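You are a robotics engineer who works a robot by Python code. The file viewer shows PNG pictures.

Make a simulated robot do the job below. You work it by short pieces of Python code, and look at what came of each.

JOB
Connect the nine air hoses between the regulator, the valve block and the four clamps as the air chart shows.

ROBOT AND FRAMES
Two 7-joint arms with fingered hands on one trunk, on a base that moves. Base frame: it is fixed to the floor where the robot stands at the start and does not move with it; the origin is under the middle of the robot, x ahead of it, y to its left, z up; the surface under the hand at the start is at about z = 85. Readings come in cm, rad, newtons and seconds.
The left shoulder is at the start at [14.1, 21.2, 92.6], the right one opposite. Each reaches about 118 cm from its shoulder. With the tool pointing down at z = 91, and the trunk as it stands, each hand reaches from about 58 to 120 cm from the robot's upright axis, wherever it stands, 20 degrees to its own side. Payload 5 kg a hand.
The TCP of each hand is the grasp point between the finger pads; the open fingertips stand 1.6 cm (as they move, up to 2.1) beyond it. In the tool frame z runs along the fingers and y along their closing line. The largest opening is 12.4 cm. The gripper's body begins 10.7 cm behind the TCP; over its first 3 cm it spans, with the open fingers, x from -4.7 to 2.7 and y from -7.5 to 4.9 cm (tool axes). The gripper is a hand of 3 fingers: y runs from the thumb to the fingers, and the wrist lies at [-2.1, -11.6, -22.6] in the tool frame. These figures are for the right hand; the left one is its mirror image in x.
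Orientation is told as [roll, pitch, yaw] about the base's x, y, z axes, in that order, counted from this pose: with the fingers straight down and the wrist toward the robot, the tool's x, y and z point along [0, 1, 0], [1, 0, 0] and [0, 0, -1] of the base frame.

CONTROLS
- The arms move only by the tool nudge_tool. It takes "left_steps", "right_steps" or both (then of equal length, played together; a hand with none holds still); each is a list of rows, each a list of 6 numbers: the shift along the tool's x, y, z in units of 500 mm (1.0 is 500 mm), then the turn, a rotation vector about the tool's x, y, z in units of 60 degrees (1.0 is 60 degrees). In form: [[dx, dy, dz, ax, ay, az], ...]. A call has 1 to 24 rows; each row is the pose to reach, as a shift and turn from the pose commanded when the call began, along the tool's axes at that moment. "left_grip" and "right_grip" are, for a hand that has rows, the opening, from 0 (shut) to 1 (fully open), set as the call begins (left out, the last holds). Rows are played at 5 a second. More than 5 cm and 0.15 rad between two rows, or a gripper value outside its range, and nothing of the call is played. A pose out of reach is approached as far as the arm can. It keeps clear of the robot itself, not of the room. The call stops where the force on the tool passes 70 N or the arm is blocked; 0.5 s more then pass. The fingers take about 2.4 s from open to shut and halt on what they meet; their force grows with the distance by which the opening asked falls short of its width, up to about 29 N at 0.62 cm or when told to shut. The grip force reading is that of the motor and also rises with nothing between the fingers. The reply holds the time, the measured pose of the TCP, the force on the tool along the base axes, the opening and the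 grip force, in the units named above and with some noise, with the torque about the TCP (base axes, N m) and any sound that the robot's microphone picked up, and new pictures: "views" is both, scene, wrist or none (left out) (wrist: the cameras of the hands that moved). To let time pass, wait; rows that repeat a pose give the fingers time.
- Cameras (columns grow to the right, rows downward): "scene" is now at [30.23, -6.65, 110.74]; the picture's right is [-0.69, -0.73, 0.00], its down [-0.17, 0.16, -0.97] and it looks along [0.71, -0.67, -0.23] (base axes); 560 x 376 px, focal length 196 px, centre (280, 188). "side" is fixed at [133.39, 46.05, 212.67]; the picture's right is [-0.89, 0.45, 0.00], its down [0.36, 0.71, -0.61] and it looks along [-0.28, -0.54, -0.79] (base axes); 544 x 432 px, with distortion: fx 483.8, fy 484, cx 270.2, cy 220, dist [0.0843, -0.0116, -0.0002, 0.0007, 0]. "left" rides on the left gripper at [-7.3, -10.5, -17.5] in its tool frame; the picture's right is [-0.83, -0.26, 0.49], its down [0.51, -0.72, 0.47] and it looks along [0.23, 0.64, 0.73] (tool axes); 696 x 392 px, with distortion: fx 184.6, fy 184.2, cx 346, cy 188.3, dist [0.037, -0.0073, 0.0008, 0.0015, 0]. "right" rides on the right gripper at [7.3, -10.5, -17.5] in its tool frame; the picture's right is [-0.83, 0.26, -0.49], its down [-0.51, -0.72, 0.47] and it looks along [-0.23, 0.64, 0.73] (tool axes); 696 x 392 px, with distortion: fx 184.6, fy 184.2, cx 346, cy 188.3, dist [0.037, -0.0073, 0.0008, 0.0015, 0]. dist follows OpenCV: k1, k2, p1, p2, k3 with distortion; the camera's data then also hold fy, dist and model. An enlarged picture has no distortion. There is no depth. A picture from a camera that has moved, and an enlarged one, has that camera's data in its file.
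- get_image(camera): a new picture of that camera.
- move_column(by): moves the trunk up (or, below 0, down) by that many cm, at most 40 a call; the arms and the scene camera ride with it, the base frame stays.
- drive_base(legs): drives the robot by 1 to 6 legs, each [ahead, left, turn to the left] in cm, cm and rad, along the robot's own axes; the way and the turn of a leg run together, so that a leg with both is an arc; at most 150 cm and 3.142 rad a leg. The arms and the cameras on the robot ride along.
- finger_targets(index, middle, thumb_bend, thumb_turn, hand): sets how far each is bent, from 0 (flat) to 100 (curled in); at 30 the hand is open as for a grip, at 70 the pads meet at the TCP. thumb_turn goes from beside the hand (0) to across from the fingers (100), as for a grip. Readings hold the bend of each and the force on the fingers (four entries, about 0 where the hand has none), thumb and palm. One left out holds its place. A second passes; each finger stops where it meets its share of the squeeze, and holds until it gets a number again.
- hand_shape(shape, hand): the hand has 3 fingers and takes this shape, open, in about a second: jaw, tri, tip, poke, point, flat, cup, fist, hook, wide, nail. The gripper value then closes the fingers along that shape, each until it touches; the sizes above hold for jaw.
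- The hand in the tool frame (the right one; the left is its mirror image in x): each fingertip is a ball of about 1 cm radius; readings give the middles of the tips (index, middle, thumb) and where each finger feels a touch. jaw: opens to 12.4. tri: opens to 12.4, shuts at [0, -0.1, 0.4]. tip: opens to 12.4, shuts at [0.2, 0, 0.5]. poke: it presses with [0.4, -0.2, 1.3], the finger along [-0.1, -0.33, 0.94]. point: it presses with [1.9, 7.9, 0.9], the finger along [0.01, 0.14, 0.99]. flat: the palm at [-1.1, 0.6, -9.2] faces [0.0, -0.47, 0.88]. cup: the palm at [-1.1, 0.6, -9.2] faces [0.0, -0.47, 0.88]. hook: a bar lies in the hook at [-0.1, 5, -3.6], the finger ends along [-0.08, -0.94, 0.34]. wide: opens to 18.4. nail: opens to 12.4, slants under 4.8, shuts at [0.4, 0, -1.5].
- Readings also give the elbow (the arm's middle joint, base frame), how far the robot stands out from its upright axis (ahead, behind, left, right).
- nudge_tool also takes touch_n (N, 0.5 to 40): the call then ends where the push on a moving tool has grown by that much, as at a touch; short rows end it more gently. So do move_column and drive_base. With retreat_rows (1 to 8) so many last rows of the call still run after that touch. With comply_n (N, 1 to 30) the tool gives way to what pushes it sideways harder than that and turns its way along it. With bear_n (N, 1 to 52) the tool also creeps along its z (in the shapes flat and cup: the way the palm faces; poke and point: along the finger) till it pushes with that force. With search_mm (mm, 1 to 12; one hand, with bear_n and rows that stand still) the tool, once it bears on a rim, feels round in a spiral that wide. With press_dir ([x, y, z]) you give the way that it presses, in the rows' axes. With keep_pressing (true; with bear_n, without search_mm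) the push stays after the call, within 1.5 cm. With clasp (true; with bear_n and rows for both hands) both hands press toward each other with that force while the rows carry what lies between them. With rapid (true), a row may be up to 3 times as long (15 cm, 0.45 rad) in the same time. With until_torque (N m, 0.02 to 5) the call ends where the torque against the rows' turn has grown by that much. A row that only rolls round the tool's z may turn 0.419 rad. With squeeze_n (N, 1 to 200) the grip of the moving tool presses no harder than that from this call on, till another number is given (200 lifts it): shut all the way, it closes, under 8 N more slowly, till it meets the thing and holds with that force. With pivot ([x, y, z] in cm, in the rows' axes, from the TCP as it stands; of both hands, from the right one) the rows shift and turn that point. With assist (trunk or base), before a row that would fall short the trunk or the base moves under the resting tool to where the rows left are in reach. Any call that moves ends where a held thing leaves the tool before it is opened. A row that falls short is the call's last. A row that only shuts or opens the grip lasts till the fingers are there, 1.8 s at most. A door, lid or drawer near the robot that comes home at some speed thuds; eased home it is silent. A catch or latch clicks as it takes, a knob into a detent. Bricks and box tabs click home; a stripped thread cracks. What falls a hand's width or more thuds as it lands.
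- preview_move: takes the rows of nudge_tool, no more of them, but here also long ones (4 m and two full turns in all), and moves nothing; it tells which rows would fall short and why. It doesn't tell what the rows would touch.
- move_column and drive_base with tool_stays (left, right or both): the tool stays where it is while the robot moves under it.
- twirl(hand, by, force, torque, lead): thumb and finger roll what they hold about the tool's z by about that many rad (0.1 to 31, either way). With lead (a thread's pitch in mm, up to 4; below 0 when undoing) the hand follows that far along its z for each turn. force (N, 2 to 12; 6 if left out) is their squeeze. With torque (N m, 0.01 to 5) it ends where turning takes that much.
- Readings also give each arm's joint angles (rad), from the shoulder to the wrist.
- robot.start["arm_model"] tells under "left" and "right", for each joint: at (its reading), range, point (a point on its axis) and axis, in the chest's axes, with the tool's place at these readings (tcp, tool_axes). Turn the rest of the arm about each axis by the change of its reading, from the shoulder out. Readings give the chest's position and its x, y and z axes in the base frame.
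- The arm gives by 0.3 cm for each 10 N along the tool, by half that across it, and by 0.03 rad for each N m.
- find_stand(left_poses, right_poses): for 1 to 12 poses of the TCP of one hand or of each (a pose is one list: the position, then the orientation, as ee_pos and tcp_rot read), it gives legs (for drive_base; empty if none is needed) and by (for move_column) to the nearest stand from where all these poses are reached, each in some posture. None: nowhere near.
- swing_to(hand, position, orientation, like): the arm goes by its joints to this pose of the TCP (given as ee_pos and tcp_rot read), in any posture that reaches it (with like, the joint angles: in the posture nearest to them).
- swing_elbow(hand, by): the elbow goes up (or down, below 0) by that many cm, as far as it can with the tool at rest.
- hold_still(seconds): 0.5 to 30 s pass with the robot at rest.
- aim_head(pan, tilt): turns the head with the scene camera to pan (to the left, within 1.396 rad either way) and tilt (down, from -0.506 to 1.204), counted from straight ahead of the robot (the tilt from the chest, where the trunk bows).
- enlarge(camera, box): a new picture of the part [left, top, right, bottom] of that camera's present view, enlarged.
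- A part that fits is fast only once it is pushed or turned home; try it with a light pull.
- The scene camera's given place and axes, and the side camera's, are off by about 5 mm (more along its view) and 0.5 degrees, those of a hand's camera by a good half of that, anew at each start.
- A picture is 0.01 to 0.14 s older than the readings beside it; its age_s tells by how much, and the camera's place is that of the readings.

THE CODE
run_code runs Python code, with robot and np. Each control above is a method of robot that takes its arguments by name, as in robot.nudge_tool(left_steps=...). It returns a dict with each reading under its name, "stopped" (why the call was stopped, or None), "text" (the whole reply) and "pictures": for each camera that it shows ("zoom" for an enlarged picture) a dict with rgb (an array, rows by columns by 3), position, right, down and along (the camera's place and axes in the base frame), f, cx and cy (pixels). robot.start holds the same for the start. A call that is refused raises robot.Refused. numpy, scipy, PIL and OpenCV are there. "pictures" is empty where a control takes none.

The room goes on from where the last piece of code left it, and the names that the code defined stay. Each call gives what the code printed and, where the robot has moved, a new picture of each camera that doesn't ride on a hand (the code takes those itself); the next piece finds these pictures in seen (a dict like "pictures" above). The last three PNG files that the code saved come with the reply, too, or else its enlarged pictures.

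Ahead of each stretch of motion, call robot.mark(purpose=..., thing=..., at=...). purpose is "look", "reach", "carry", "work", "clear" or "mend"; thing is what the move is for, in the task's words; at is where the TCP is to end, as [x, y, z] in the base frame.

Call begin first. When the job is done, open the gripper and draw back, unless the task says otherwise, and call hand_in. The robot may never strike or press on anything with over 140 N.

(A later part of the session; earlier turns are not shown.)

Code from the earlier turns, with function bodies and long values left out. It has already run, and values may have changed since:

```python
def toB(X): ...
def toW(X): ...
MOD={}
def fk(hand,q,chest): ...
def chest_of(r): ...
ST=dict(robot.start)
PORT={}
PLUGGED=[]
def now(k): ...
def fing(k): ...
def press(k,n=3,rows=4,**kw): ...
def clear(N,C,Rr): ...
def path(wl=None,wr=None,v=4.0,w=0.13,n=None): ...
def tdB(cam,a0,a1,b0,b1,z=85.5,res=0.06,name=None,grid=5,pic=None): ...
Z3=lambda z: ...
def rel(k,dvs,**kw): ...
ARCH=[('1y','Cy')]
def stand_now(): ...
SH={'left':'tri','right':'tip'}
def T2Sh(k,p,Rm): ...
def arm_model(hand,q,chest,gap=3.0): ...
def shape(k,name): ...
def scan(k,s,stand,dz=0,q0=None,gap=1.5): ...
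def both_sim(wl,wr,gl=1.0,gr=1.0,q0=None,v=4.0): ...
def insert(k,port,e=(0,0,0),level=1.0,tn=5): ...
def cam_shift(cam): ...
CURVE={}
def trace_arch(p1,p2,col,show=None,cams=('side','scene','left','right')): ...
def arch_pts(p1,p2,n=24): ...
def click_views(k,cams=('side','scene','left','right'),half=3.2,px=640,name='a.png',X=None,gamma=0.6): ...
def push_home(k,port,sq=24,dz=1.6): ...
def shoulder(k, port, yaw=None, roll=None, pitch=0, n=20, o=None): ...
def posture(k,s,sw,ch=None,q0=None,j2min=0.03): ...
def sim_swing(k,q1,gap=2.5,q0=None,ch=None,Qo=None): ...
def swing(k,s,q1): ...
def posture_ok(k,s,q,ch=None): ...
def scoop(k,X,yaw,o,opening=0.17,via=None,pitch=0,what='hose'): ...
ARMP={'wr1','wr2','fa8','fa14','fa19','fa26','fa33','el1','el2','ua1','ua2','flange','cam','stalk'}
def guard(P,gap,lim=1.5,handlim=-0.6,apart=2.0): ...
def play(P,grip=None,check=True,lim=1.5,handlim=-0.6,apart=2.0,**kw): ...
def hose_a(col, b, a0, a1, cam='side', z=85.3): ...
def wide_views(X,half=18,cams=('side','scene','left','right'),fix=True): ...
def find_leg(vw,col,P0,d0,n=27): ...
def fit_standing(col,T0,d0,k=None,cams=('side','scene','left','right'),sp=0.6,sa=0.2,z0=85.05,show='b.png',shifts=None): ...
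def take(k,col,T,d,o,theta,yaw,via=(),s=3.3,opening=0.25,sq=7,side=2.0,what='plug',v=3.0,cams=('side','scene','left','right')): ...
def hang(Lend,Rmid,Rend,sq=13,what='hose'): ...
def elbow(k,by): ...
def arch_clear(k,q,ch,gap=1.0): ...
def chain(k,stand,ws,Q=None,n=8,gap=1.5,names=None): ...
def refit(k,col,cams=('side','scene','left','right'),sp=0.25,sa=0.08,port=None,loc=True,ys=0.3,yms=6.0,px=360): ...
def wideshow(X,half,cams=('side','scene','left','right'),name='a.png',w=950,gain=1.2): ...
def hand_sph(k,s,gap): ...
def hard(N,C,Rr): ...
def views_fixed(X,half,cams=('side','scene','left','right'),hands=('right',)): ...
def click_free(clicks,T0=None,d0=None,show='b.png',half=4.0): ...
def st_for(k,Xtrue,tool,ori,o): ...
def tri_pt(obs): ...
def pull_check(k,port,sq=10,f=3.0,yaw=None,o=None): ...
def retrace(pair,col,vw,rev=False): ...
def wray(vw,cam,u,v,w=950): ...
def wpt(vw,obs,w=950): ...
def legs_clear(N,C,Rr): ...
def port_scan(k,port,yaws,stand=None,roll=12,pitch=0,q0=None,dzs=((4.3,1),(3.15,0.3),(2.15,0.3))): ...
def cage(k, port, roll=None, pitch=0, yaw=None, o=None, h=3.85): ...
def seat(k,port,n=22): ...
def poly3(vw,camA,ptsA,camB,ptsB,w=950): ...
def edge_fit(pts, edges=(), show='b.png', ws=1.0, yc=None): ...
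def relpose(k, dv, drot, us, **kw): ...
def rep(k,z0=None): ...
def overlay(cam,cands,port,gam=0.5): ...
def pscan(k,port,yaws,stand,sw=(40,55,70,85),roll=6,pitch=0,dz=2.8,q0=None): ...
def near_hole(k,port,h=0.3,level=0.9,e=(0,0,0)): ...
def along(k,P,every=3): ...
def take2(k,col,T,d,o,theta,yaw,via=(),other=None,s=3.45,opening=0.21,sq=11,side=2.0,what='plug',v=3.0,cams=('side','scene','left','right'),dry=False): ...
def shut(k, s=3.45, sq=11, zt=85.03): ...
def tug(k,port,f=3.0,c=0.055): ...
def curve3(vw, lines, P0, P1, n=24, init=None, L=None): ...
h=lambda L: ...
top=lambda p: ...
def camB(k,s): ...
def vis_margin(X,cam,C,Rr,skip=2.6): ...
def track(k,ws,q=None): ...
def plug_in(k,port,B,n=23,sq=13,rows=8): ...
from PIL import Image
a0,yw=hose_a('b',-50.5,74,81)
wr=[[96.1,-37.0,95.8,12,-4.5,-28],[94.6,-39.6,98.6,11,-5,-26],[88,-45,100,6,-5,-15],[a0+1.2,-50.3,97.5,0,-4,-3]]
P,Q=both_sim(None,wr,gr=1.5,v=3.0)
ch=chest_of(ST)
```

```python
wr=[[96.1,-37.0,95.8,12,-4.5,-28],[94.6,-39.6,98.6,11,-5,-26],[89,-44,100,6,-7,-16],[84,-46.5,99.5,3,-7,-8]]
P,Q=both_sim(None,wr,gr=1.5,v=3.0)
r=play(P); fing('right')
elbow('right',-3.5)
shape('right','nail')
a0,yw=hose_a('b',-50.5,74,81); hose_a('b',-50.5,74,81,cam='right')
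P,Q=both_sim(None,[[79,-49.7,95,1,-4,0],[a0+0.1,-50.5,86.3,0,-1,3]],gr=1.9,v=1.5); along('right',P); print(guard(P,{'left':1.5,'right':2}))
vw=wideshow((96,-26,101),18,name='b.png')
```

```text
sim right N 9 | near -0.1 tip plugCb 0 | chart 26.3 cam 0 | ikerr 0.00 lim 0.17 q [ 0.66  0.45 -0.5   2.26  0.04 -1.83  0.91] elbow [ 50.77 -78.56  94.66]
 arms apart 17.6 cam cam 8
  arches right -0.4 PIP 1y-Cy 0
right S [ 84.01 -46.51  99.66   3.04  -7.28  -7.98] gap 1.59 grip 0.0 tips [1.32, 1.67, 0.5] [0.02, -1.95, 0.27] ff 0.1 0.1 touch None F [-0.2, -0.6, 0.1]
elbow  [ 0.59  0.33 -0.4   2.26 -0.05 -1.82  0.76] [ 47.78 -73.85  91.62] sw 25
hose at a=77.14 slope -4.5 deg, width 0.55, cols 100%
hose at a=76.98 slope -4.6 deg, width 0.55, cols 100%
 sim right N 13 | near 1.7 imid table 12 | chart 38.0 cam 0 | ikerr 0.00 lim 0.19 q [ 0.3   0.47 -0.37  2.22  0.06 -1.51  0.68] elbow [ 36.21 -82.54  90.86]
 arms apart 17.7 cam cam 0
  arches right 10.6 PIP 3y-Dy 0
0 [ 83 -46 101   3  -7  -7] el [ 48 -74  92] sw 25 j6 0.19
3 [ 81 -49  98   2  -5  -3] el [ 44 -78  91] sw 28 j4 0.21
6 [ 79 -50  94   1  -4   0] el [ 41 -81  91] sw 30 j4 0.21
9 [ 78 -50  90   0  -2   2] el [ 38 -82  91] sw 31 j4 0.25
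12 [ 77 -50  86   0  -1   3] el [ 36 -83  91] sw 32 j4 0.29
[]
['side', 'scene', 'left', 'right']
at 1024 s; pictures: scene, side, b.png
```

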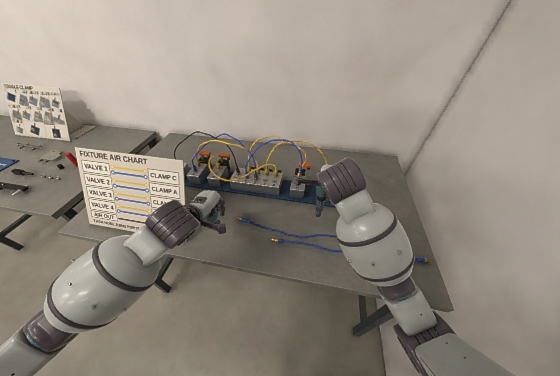

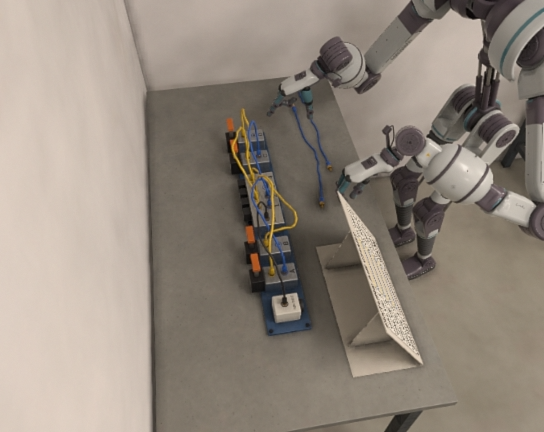

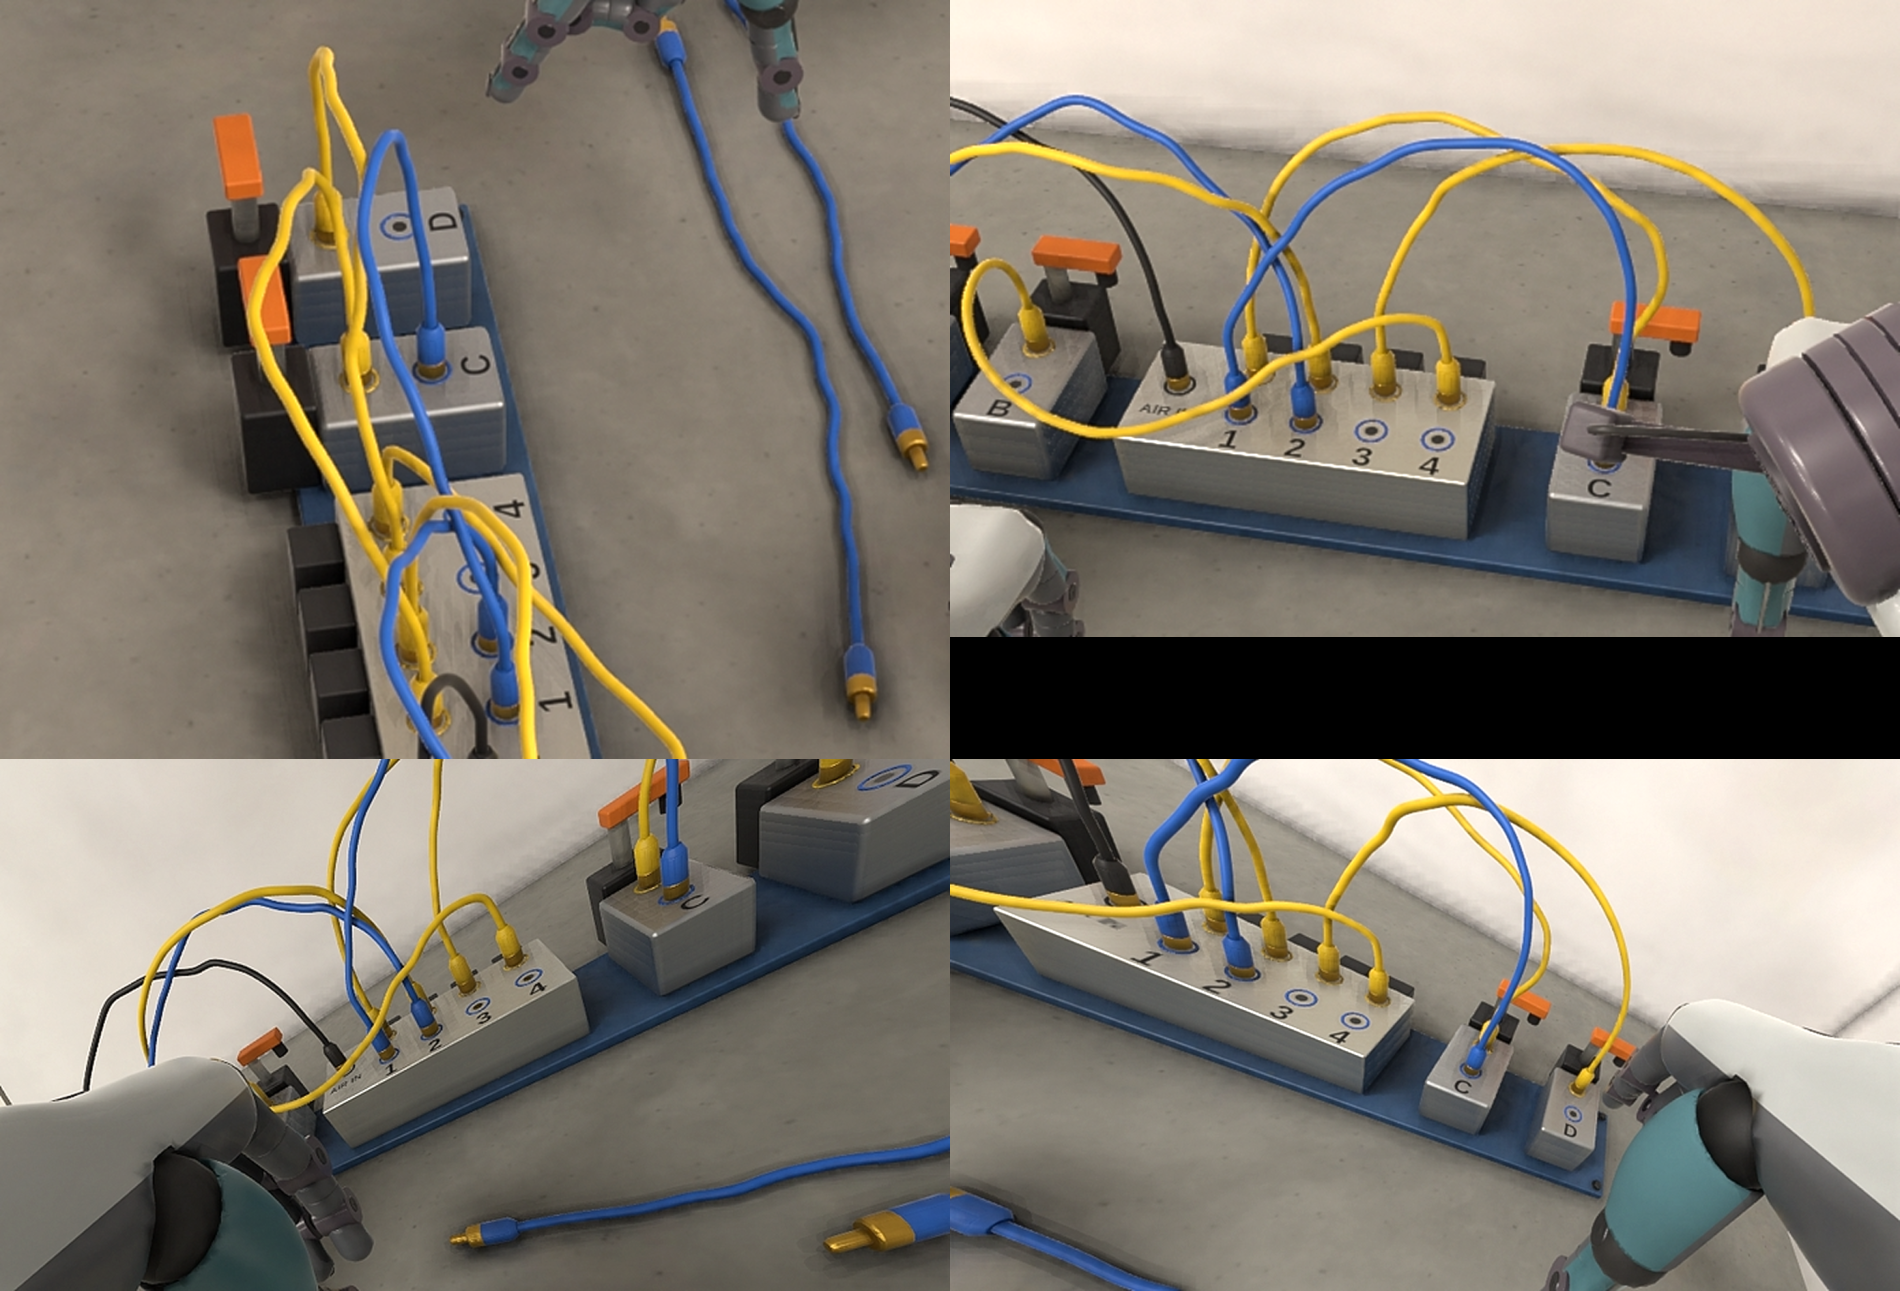

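```python
elbow('right',-2.5)
P,Q=both_sim(None,[[79,-49.7,95,1,-4,0],[77.15,-50.5,88.8,0,-1,3]],gr=1.9,v=1.3); along('right',P,6)
r=play(P,grip={'right':0.15}); fing('right'); print(toB(ST['right_elbow']))
a0,yw=hose_a('b',-50.5,74,81,cam='right'); hose_a('b',-50.5,74,81)
vw=wideshow((77,-50.5,87),7,cams=('side','left','right'))
```

```text
elbow  [ 0.55  0.19 -0.3   2.26 -0.15 -1.8   0.59] [ 45.25 -68.29  89.4 ] sw 15
 sim right N 13 | near 4.2 imid table 12 | chart 37.9 cam 0 | ikerr 0.00 lim 0.20 q [ 0.28  0.32 -0.25  2.26  0.01 -1.58  0.5 ] elbow [ 34.04 -76.26  88.13]
 arms apart 17.7 cam cam 0
  arches right 10.5 PIP 3y-Dy 0
0 [ 83 -46 101   3  -7  -8] el [ 45 -68  89] sw 15 j6 0.20
6 [ 79 -50  95   1  -4   0] el [ 38 -74  88] sw 19 j4 0.20
12 [ 77 -51  89   0  -1   3] el [ 34 -76  88] sw 21 j4 0.25
right S [ 77.18 -50.54  88.86   0.17  -0.97   3.31] gap 1.75 grip 0.0 tips [0.53, 1.83, -1.41] [0.31, -2.12, -1.55] ff 0.1 0.1 touch None F [-0.1, -0.2, 0.3]
[ 34.34 -76.96  88.41]
hose at a=77.23 slope -7.9 deg, width 0.63, cols 57%
hose at a=77.14 slope -4.4 deg, width 0.54, cols 100%
['side', 'right']
at 1028 s; pictures: scene, side, a.png
```

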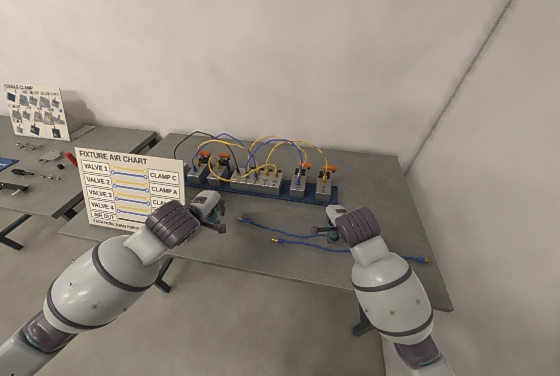

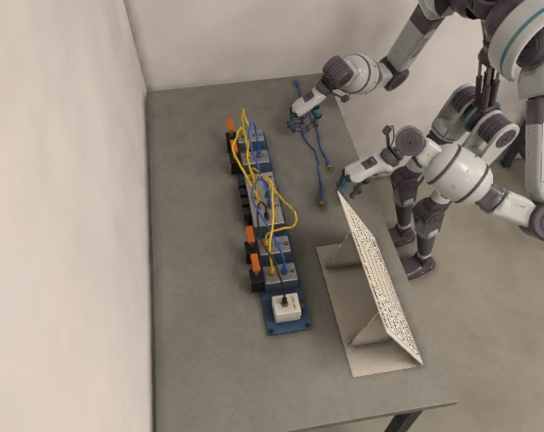

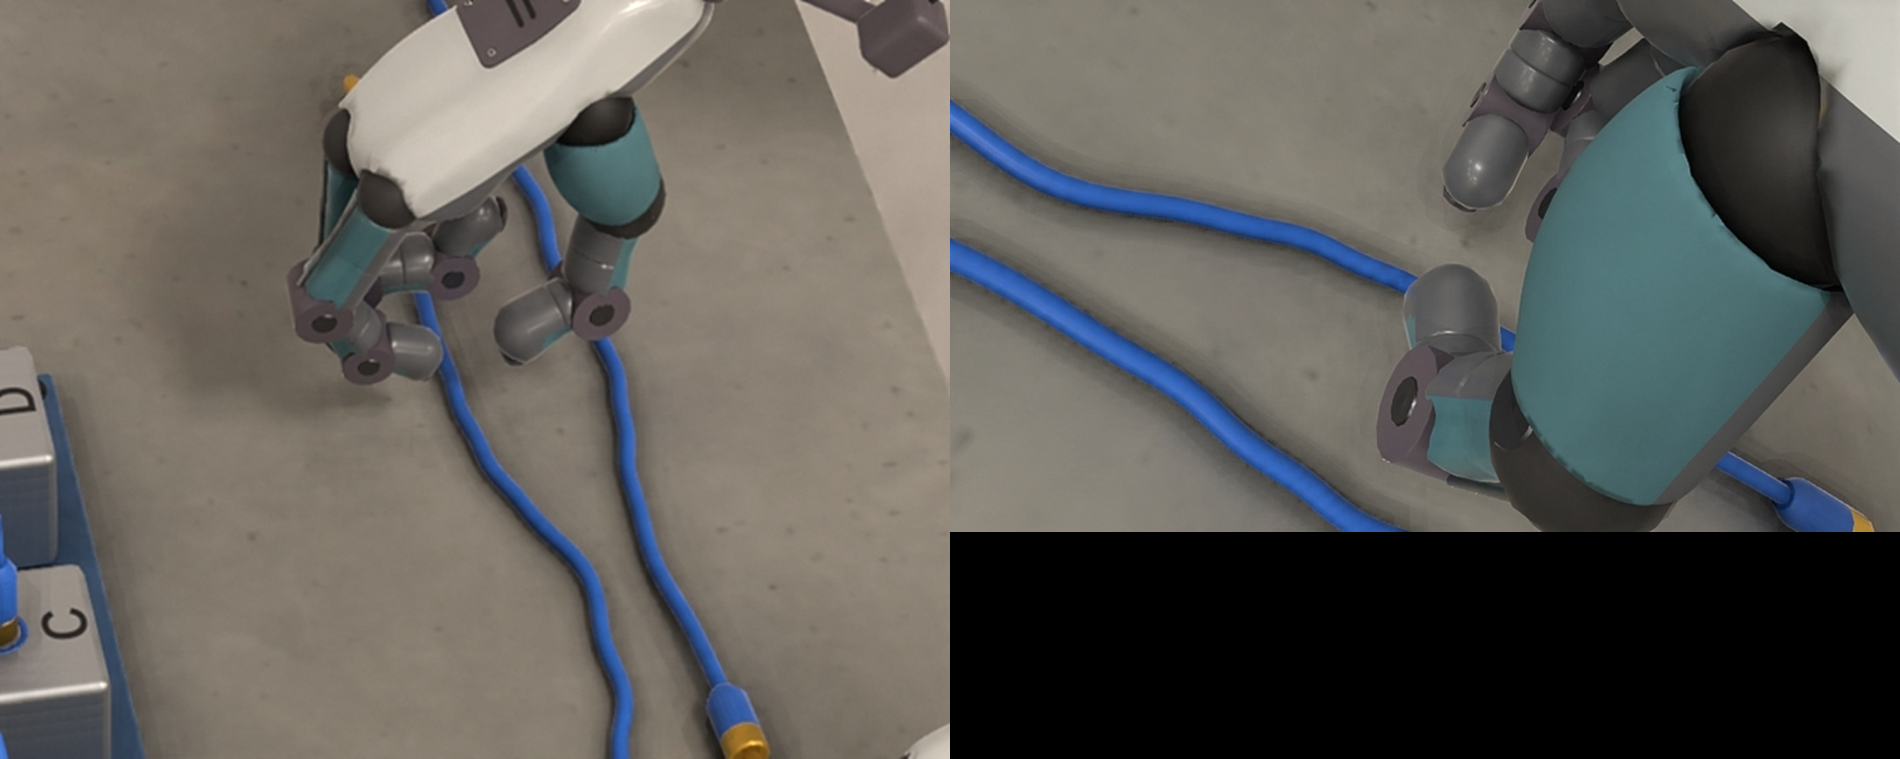

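```python
r=play(path(wr=[[77.25,-50.5,86.3,0,-1,3]],v=1.5))
for i in range(3):
    r=press('right',n=3.5,rows=4); rep('right')
    ff=ST['right_finger forces']
    if min(ff[0],ff[4])>0.7 or max(ff[0],ff[4])>2.5: break
r=press('right',n=3.5,rows=3,right_grip=0.0,squeeze_n=5); rep('right')
robot.mark(purpose='carry',thing='near blue hose',at=toW([86,-37.5,119.3]).tolist())
r=rel('right',[Z3(z) for z in (0.8,1.6,2.6,3.6,4.6)]); rep('right')
vw=wideshow((77,-50.5,89),7,cams=('side','right'))
wr=[[78.5,-48.5,100,0,-13,1],[81.5,-43.5,111,2,-28,-2],[85.5,-39.3,118.8,5,-33,-4],[86.5,-39,120.8,6,-32,-5],[86,-37.6,119.2,6,-30,-5]]
P,Q=both_sim(None,wr,gr=0.2,v=2.6); along('right',P); print(guard(P,{'left':1.5,'right':0.2}))
```

```text
right S [ 77.32 -50.41  86.07   0.23  -1.2    3.19] gap 1.9 grip 0.1 tips [0.39, 1.94, -1.51] [0.33, -2.04, -1.66] ff 3.5 0.1 touch [[1.06, 1.24, -0.48], None, None] F [0.11, -0.09, 1.1]
   sank -86.07 F [ 0.13 -0.05  1.1 ] M [ 0.04 -0.03  0.01] [3.5, 0.1, 0.0, 0.0, 0.1, 0.1] [[0.39, 1.94, -1.51], [-1.29, -0.47, -5.69], [0.33, -2.04, -1.66]]
right S [ 77.34 -50.39  86.07   0.23  -1.09   3.19] gap 0.04 grip 0.1 tips [0.71, 0.92, -1.45] [0.31, -1.22, -1.6] ff 3.8 0.3 touch [[1.24, 0.22, -0.52], None, [0.31, -1.25, -0.47]] F [0.6, -0.6, 3.01]
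   sank -86.07 F [ 0.75 -0.4   3.01] M [ 0.04 -0.01  0.  ] [3.8, 0.0, 0.0, 0.1, 0.3, 0.0] [[0.71, 0.92, -1.45], [-1.29, -0.47, -5.69], [0.31, -1.22, -1.6]]
  > stops so far: 1
right S [ 77.21 -50.33  90.28   0.11  -1.09   3.19] gap 0.02 grip 4.6 tips [0.61, 0.8, -1.35] [0.33, -1.04, -1.6] ff 0.1 0.0 touch None F [-0.5, -0.4, -1.2]
   sank -90.28 F [-0.36 -0.53 -1.2 ] M [-0.01 -0.01 -0.03] [0.1, 0.0, 0.0, 0.0, 0.0, 0.0] [[0.61, 0.8, -1.35], [-1.22, -0.33, -6.92], [0.33, -1.04, -1.6]]
['side', 'right']
 sim right N 17 | near 3.1 el1 table 12 | chart 35.2 cam 16 | ikerr 0.00 lim 0.08 q [ 0.78  0.09 -0.46  2.31 -0.37 -1.74  0.55] elbow [ 53.94 -60.87  93.73]
 arms apart 14.7 cam cam 8
  arches right 14.9 DIP 3y-Dy 16
0 [ 77 -50  91   0  -2   3] el [ 35 -77  88] sw 22 j4 0.22
3 [ 78 -49  98   0 -11   1] el [ 38 -75  89] sw 21 j4 0.13
6 [ 80 -46 105   1 -21   0] el [ 42 -72  89] sw 19 j4 0.08
9 [ 82 -43 112   2 -29  -2] el [ 47 -68  90] sw 19 j4 0.09
12 [ 85 -39 119   5 -33  -4] el [ 52 -63  93] sw 18 j4 0.16
15 [ 86 -38 120   6 -30  -5] el [ 54 -61  94] sw 17 j4 0.20
16 [ 86 -38 119   6 -30  -5] el [ 54 -61  94] sw 17 j4 0.21
[]
at 1034 s; pictures: scene, side, a.png
```

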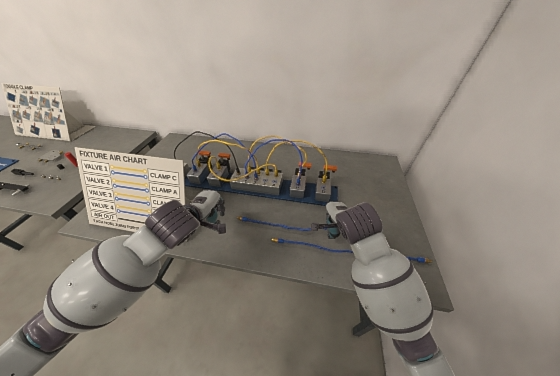

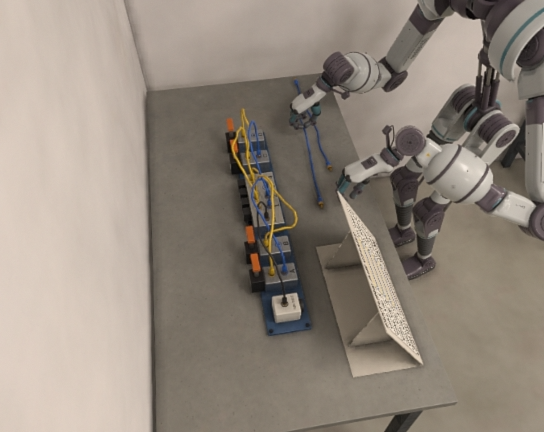

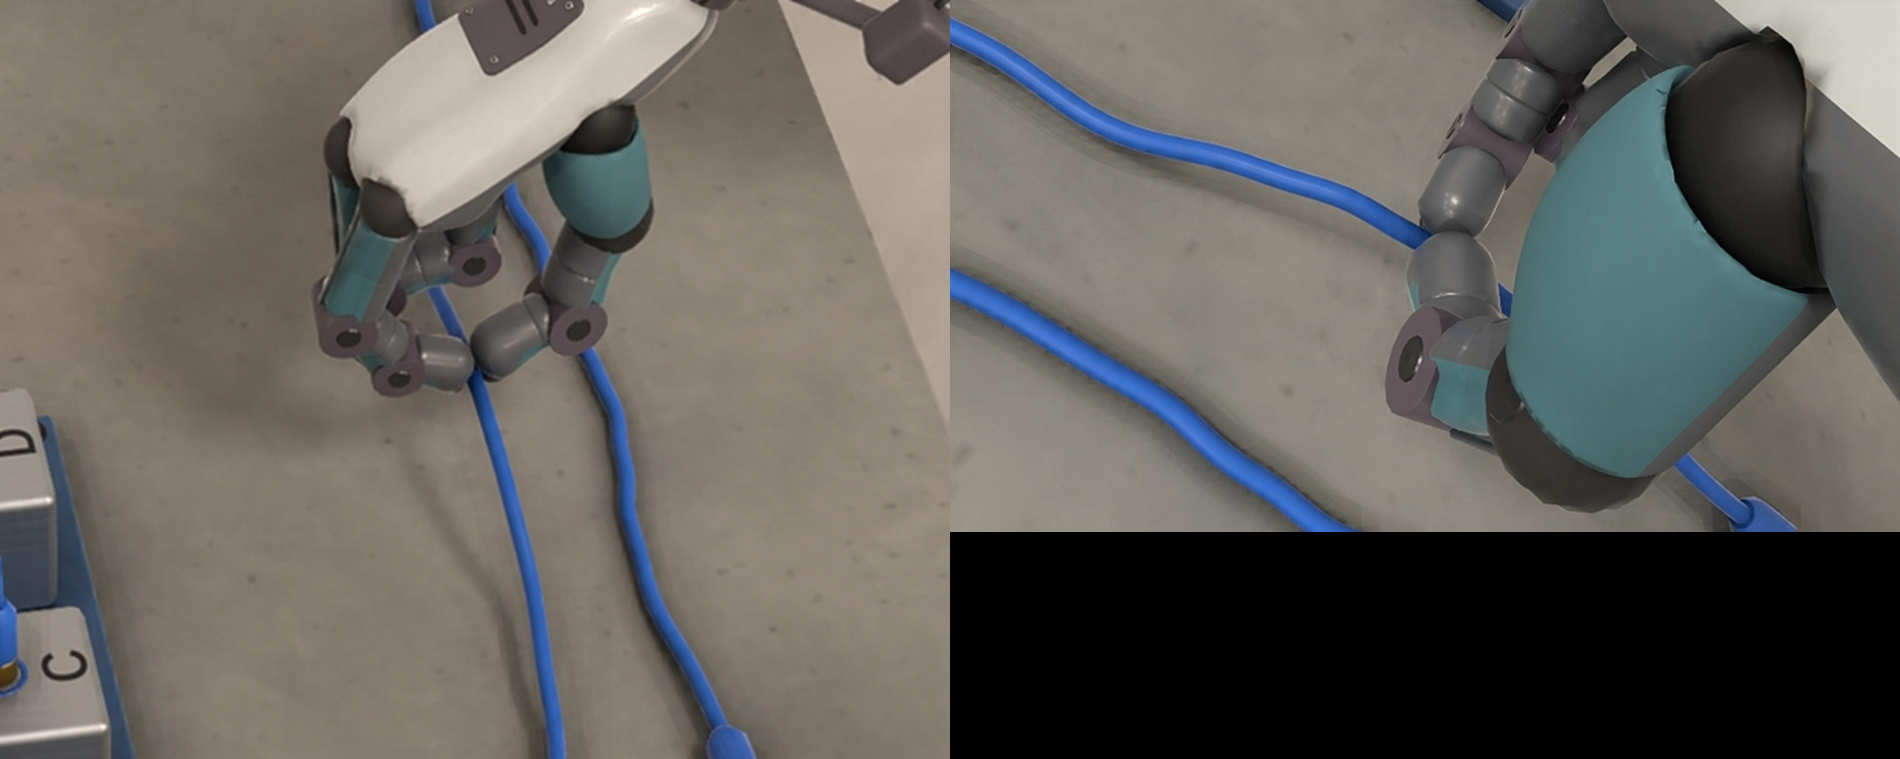

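```python
r=play(P); fing('right'); print(toB(ST['right_elbow']))
vw=wideshow((84,-31,92),12)
```

```text
right S [ 85.94 -37.64 119.4    5.96 -29.91  -5.  ] gap 0.02 grip 4.9 tips [0.61, 0.8, -1.35] [0.33, -1.04, -1.6] ff 0.1 0.1 touch None F [0.0, 0.1, 0.1]
[ 56.85 -64.94  95.4 ]
['side', 'scene', 'left', 'right']
at 1041 s; pictures: scene, side, a.png
```

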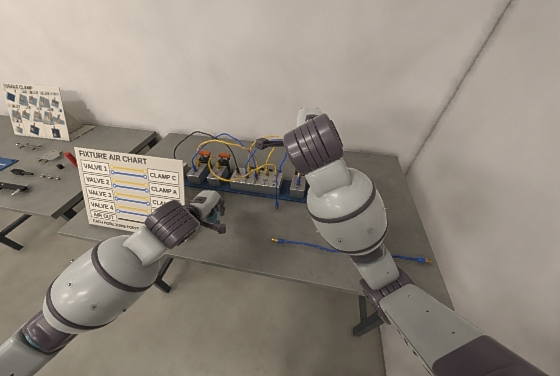

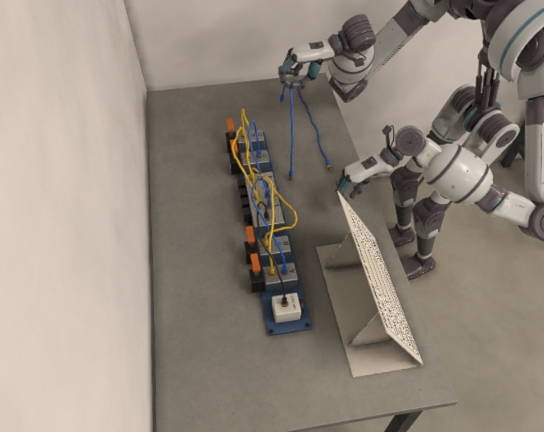

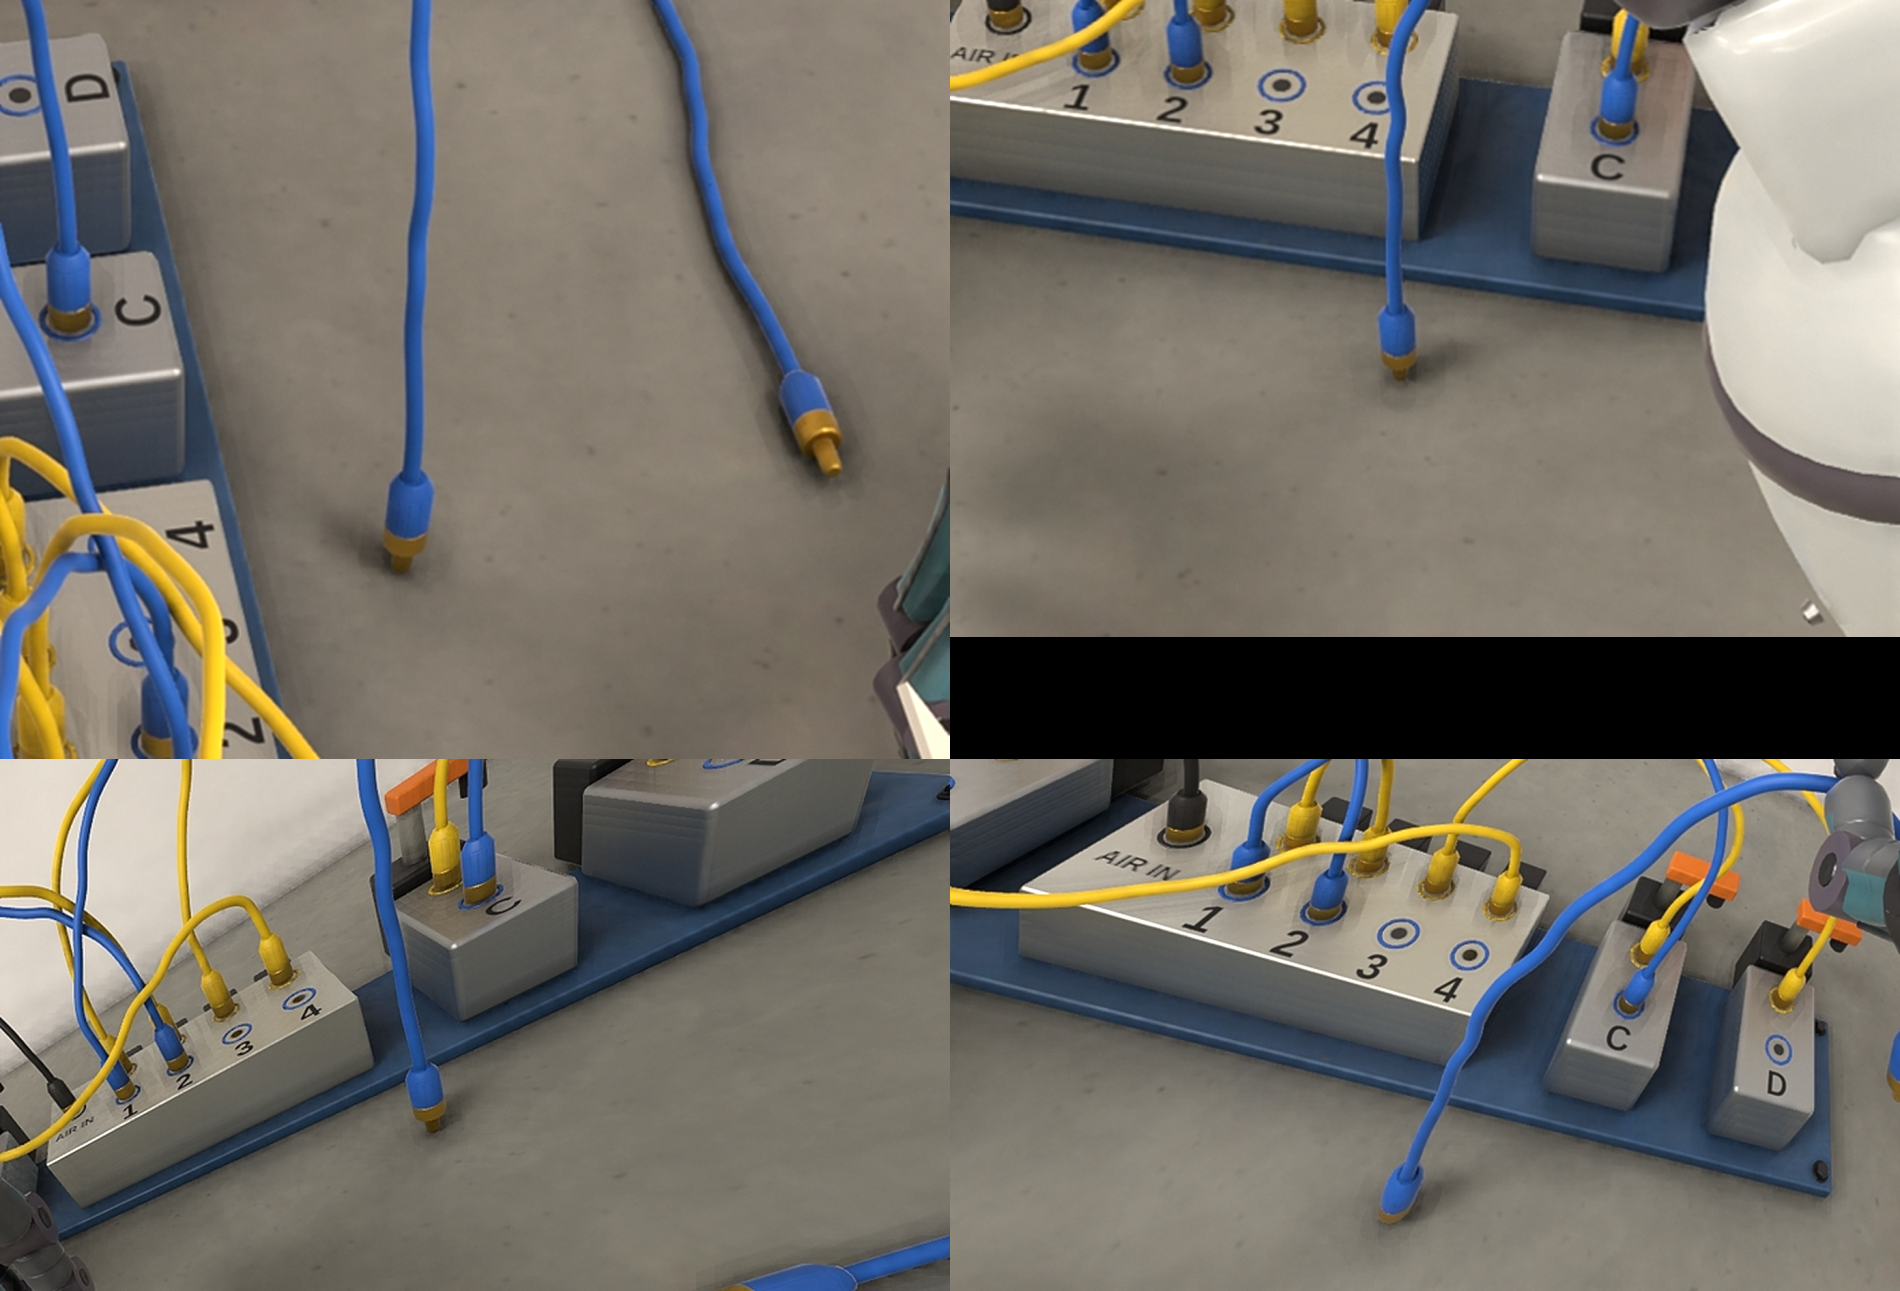

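```python
T0=wpt(vw,[('side',400,571),('scene',450,379),('left',433,371)])
T1=wpt(vw,[('side',412,476),('scene',445,307),('left',419,305),('right',459,410)])
d0=(T1-T0)/np.linalg.norm(T1-T0); print(d0)
T,d,oL=fit_standing('b',T0,d0,k='left',sp=0.15,sa=0.05); print(oL)
if abs(T[2]-85)<0.3 and d[2]>0.97:
    take2('left','b',T,d,np.array([-0.15,-0.25,-0.1]),76,14,via=[(80,-17,94,-6,-6,14)],s=3.55,what='left plug of the blue hose')
```

```text
point [ 86.67 -29.32  84.87] miss [0.02, 0.17, 0.17]
point [ 86.5  -29.24  89.62] miss [0.08, 0.11, 0.17, 0.11]
[-0.03  0.02  1.  ]
left ports ['4b', '3b'] shift [-0.07 -0.13 -0.08] | vs cmd [-0.08 -0.1  -0.1 ]
right ports [] shift [0. 0. 0.] | vs cmd [-0.14  0.05  0.2 ]
scene ports ['Bb', '4b', '3b'] shift [-0.06  0.06  0.04]
tip [ 86.61 -29.36  84.95] dir [-0.02  0.01  1.  ] elev 88.9 az 139.1 | side 0.28/0.72 scene 0.22/0.72 left 0.47/0.85 right 0.16/0.62
[-0.08 -0.1  -0.1 ]
grasp [ 86.7 -29.1  88.6 -14.9  -0.7  14. ]
 sim left N 10 | near 2.0 PIP valve 9 | chart 7.8 mMCP 0 | ikerr 0.00 lim 0.17 q [ 0.7   0.37 -0.63  1.93  0.26 -1.4   0.89] elbow [38.   -2.62 93.74]
 arms apart 7.8 cam tIP 7
  arches left 6.6 mprox 4y-By 6
left S [ 86.69 -29.04  88.5  -14.32  -0.63  13.79] gap 2.68 grip 0.1 tips [-1.27, 2.22, 0.46] [0.03, -2.42, 0.45] ff 0.0 0.1 touch None F [-0.2, 0.5, 0.5]
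left ports ['Db'] shift [-0.15 -0.14 -0.07] | vs cmd [-0.15 -0.15 -0.19]
scene ports ['Bb'] shift [-0.04  0.07  0.01]
right ports [] shift [0. 0. 0.] | vs cmd [-0.15  0.06  0.21]
left tip [ 86.6  -29.55  84.78] dir [-0.02  0.11  0.99] elev 83.8 az 98.3 | side 0.19/0.54 scene 0.06/0.23 left 0.21/0.57 right 0.00/0.17
   in hand: theta 81.9 yawmis 1.3 pinch at 3.65 offset [ 0.04 -0.01 -0.01] | moved [-0.01 -0.34 -0.08]
at 1043 s; pictures: scene, side, b.png, a.png
```

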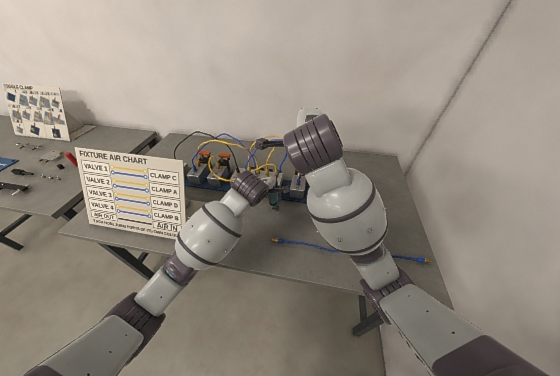

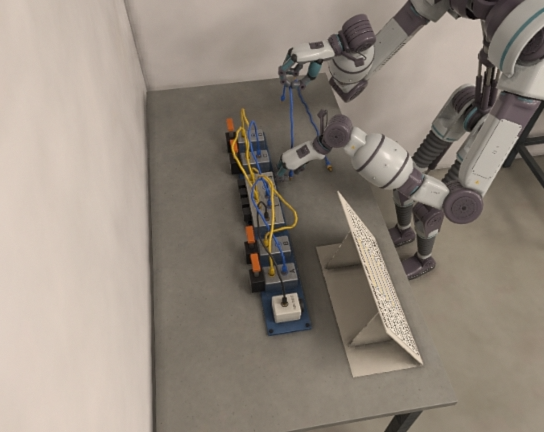

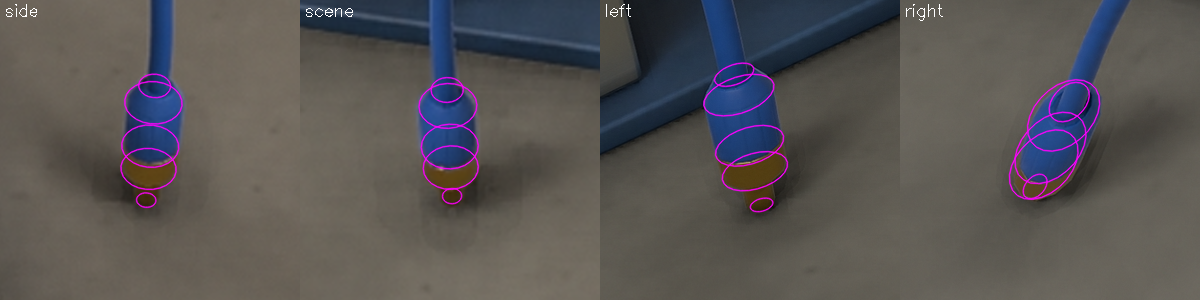

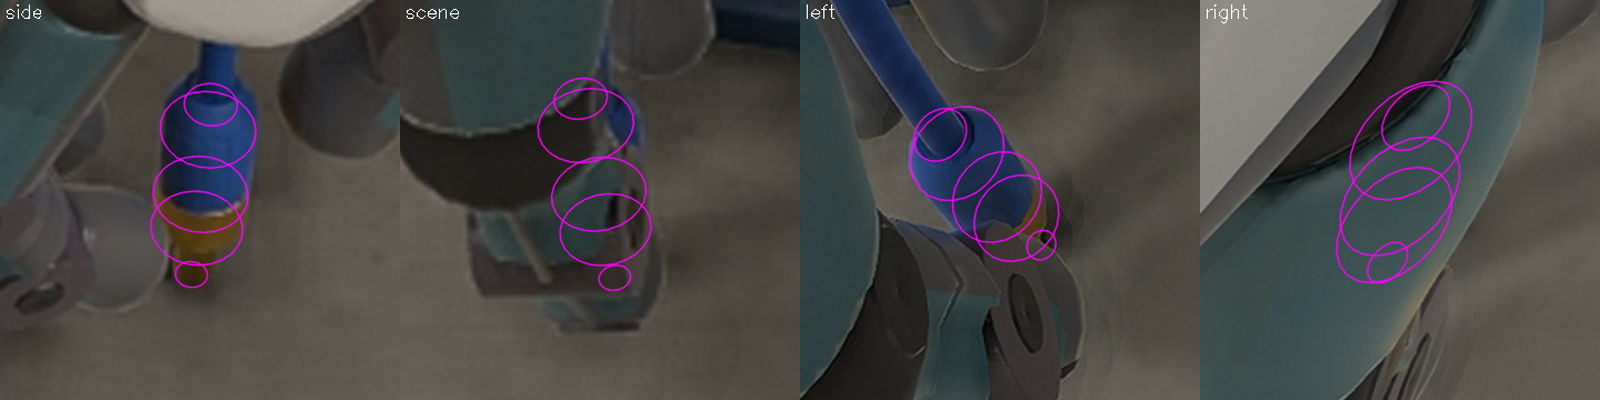

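```python
ok=shut('left',s=3.42,sq=11); print(ok)
vw=wideshow((86,-42,110),14,cams=('side','left','right'))
```

```text
off (tool) [ 0.04 -0.   -0.03]
  > stops so far: 1
left S [ 86.66 -29.03  88.51 -14.32  -0.63  13.79] gap 0.41 grip 7.9 tips [-1.21, 1.23, 0.58] [-0.05, -1.29, 0.39] ff 4.5 7.1 touch [[-0.74, 0.6, 0.45], [0.69, 0.79, 0.84], [0.02, -0.36, 0.42]] F [0.13, 0.0, 0.32]
   sank -88.51 F [0.12 0.04 0.32] M [ 0.04  0.02 -0.01] [4.5, 2.9, 0.0, 0.0, 7.1, 0.0] [[-1.21, 1.23, 0.58], [1.22, 1.17, 0.48], [-0.05, -1.29, 0.39]]
True
['side', 'right']
at 1047 s; pictures: scene, side, a.png
```

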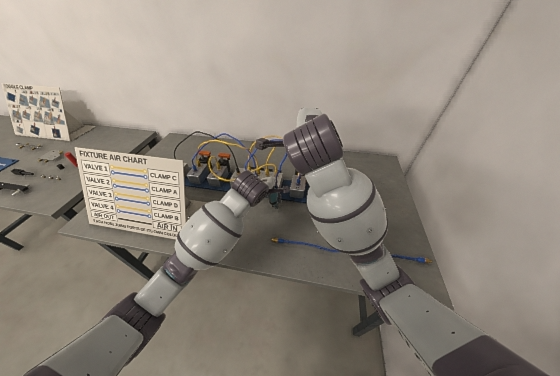

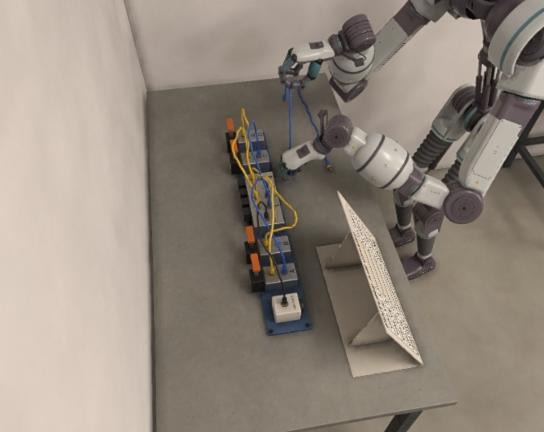

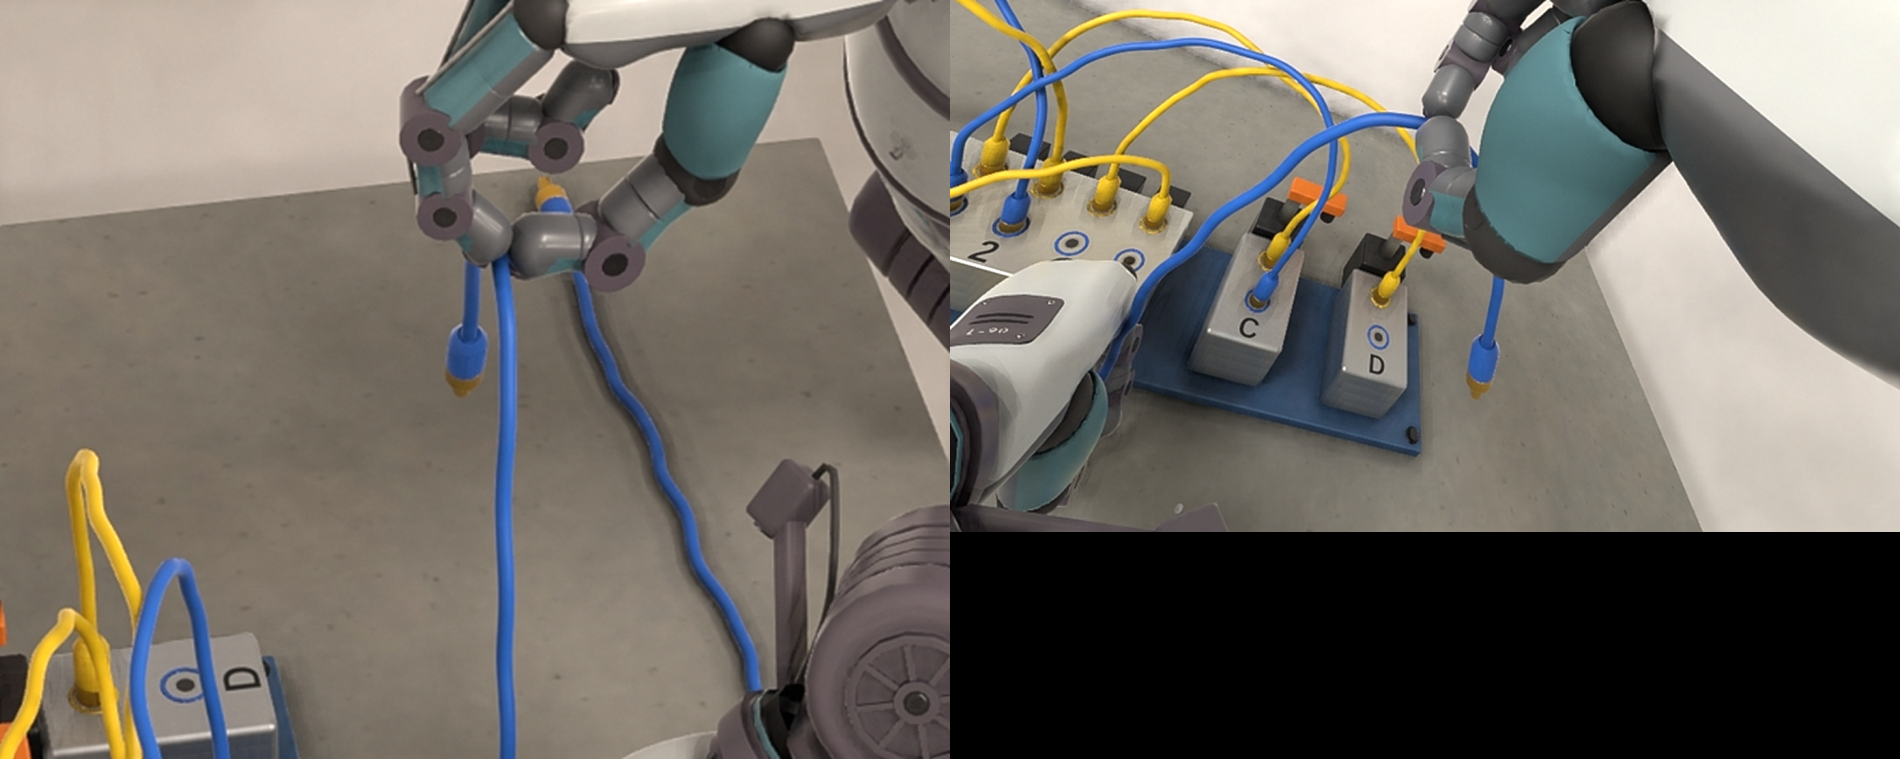

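```python
X=wpt(vw,[('side',460,394),('right',528,397)]); dr=X-now('right')[:3]; print(dr)
robot.mark(purpose='carry',thing='left plug of the blue hose',at=toW([90.3,-23.5,121.8]).tolist())
wl=[[86.8,-28,96,-11,-1,14],[87.5,-22.8,105,-6,-5,13],[89,-20.7,113,-1,-11,11],[90.3,-23.2,121.8,3,-17,8]]
wr=[[86.3,-42.3,121.5,5,-31,-7],[86.3,-45.5,117,3,-27,-8],[86.5,-43,109.5,2,-21,-9],[86.5,-34.8,85-dr[2]-0.4,2,-15,-10]]
P,Q=both_sim(wl,wr,gl=0.6,gr=0.2,v=2.6)
print([round(float(np.linalg.norm(T2Sh('left',*a)[:3]-T2Sh('right',*b)[:3])),1) for a,b in zip(P['left'],P['right'])])
if -19<dr[2]<-14:
    r=play(P); fing('left'); fing('right')
    vw=wideshow((87,-38,100),19,cams=('side','right'))
```

```text
point [ 85.26 -48.33 104.25] miss [0.09, 0.09]
[ -0.67 -10.69 -15.14]
 sim left N 17 | near 2.8 PIP valve 0 | chart 11.9 fa19 0 | ikerr 0.00 lim 0.18 q [ 1.2   0.38 -0.63  2.08  0.3  -1.83  0.68] elbow [ 54.18   0.99 109.22]
 sim right N 17 | near 3.2 el2 table 0 | chart 24.8 cam 16 | ikerr 0.00 lim 0.15 q [ 0.65  0.14 -0.58  2.07 -0.38 -1.71  0.81] elbow [ 48.77 -64.1   90.84]
 arms apart 3.7 cam cam 8
  arches left 6.5 PIP 1b-Cb 8
  arches right 5.1 PIP 1b-Cb 16
[31.6, 31.1, 30.2, 29.1, 27.9, 27.1, 26.4, 25.6, 24.3, 23.3, 22.7, 22.6, 22.8, 23.3, 24.1, 24.9, 25.2]
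left S [ 90.48 -23.32 121.44   3.5  -16.73   7.66] gap 0.13 grip 11.3 tips [-1.22, 1.07, 0.52] [0.02, -1.2, 0.39] ff 9.1 9.2 touch [[-0.78, 0.77, 0.45], [0.66, 0.61, 1.14], [-0.05, -0.38, 0.43]] F [0.4, 0.3, -0.2]
right S [ 86.57 -34.96  99.94   1.78 -15.01  -9.7 ] gap 0.02 grip 4.9 tips [0.61, 0.8, -1.35] [0.26, -1.19, -1.61] ff 0.0 0.0 touch None F [-0.4, 0.3, 0.9]
['side', 'right']
at 1052 s; pictures: scene, side, a.png
```

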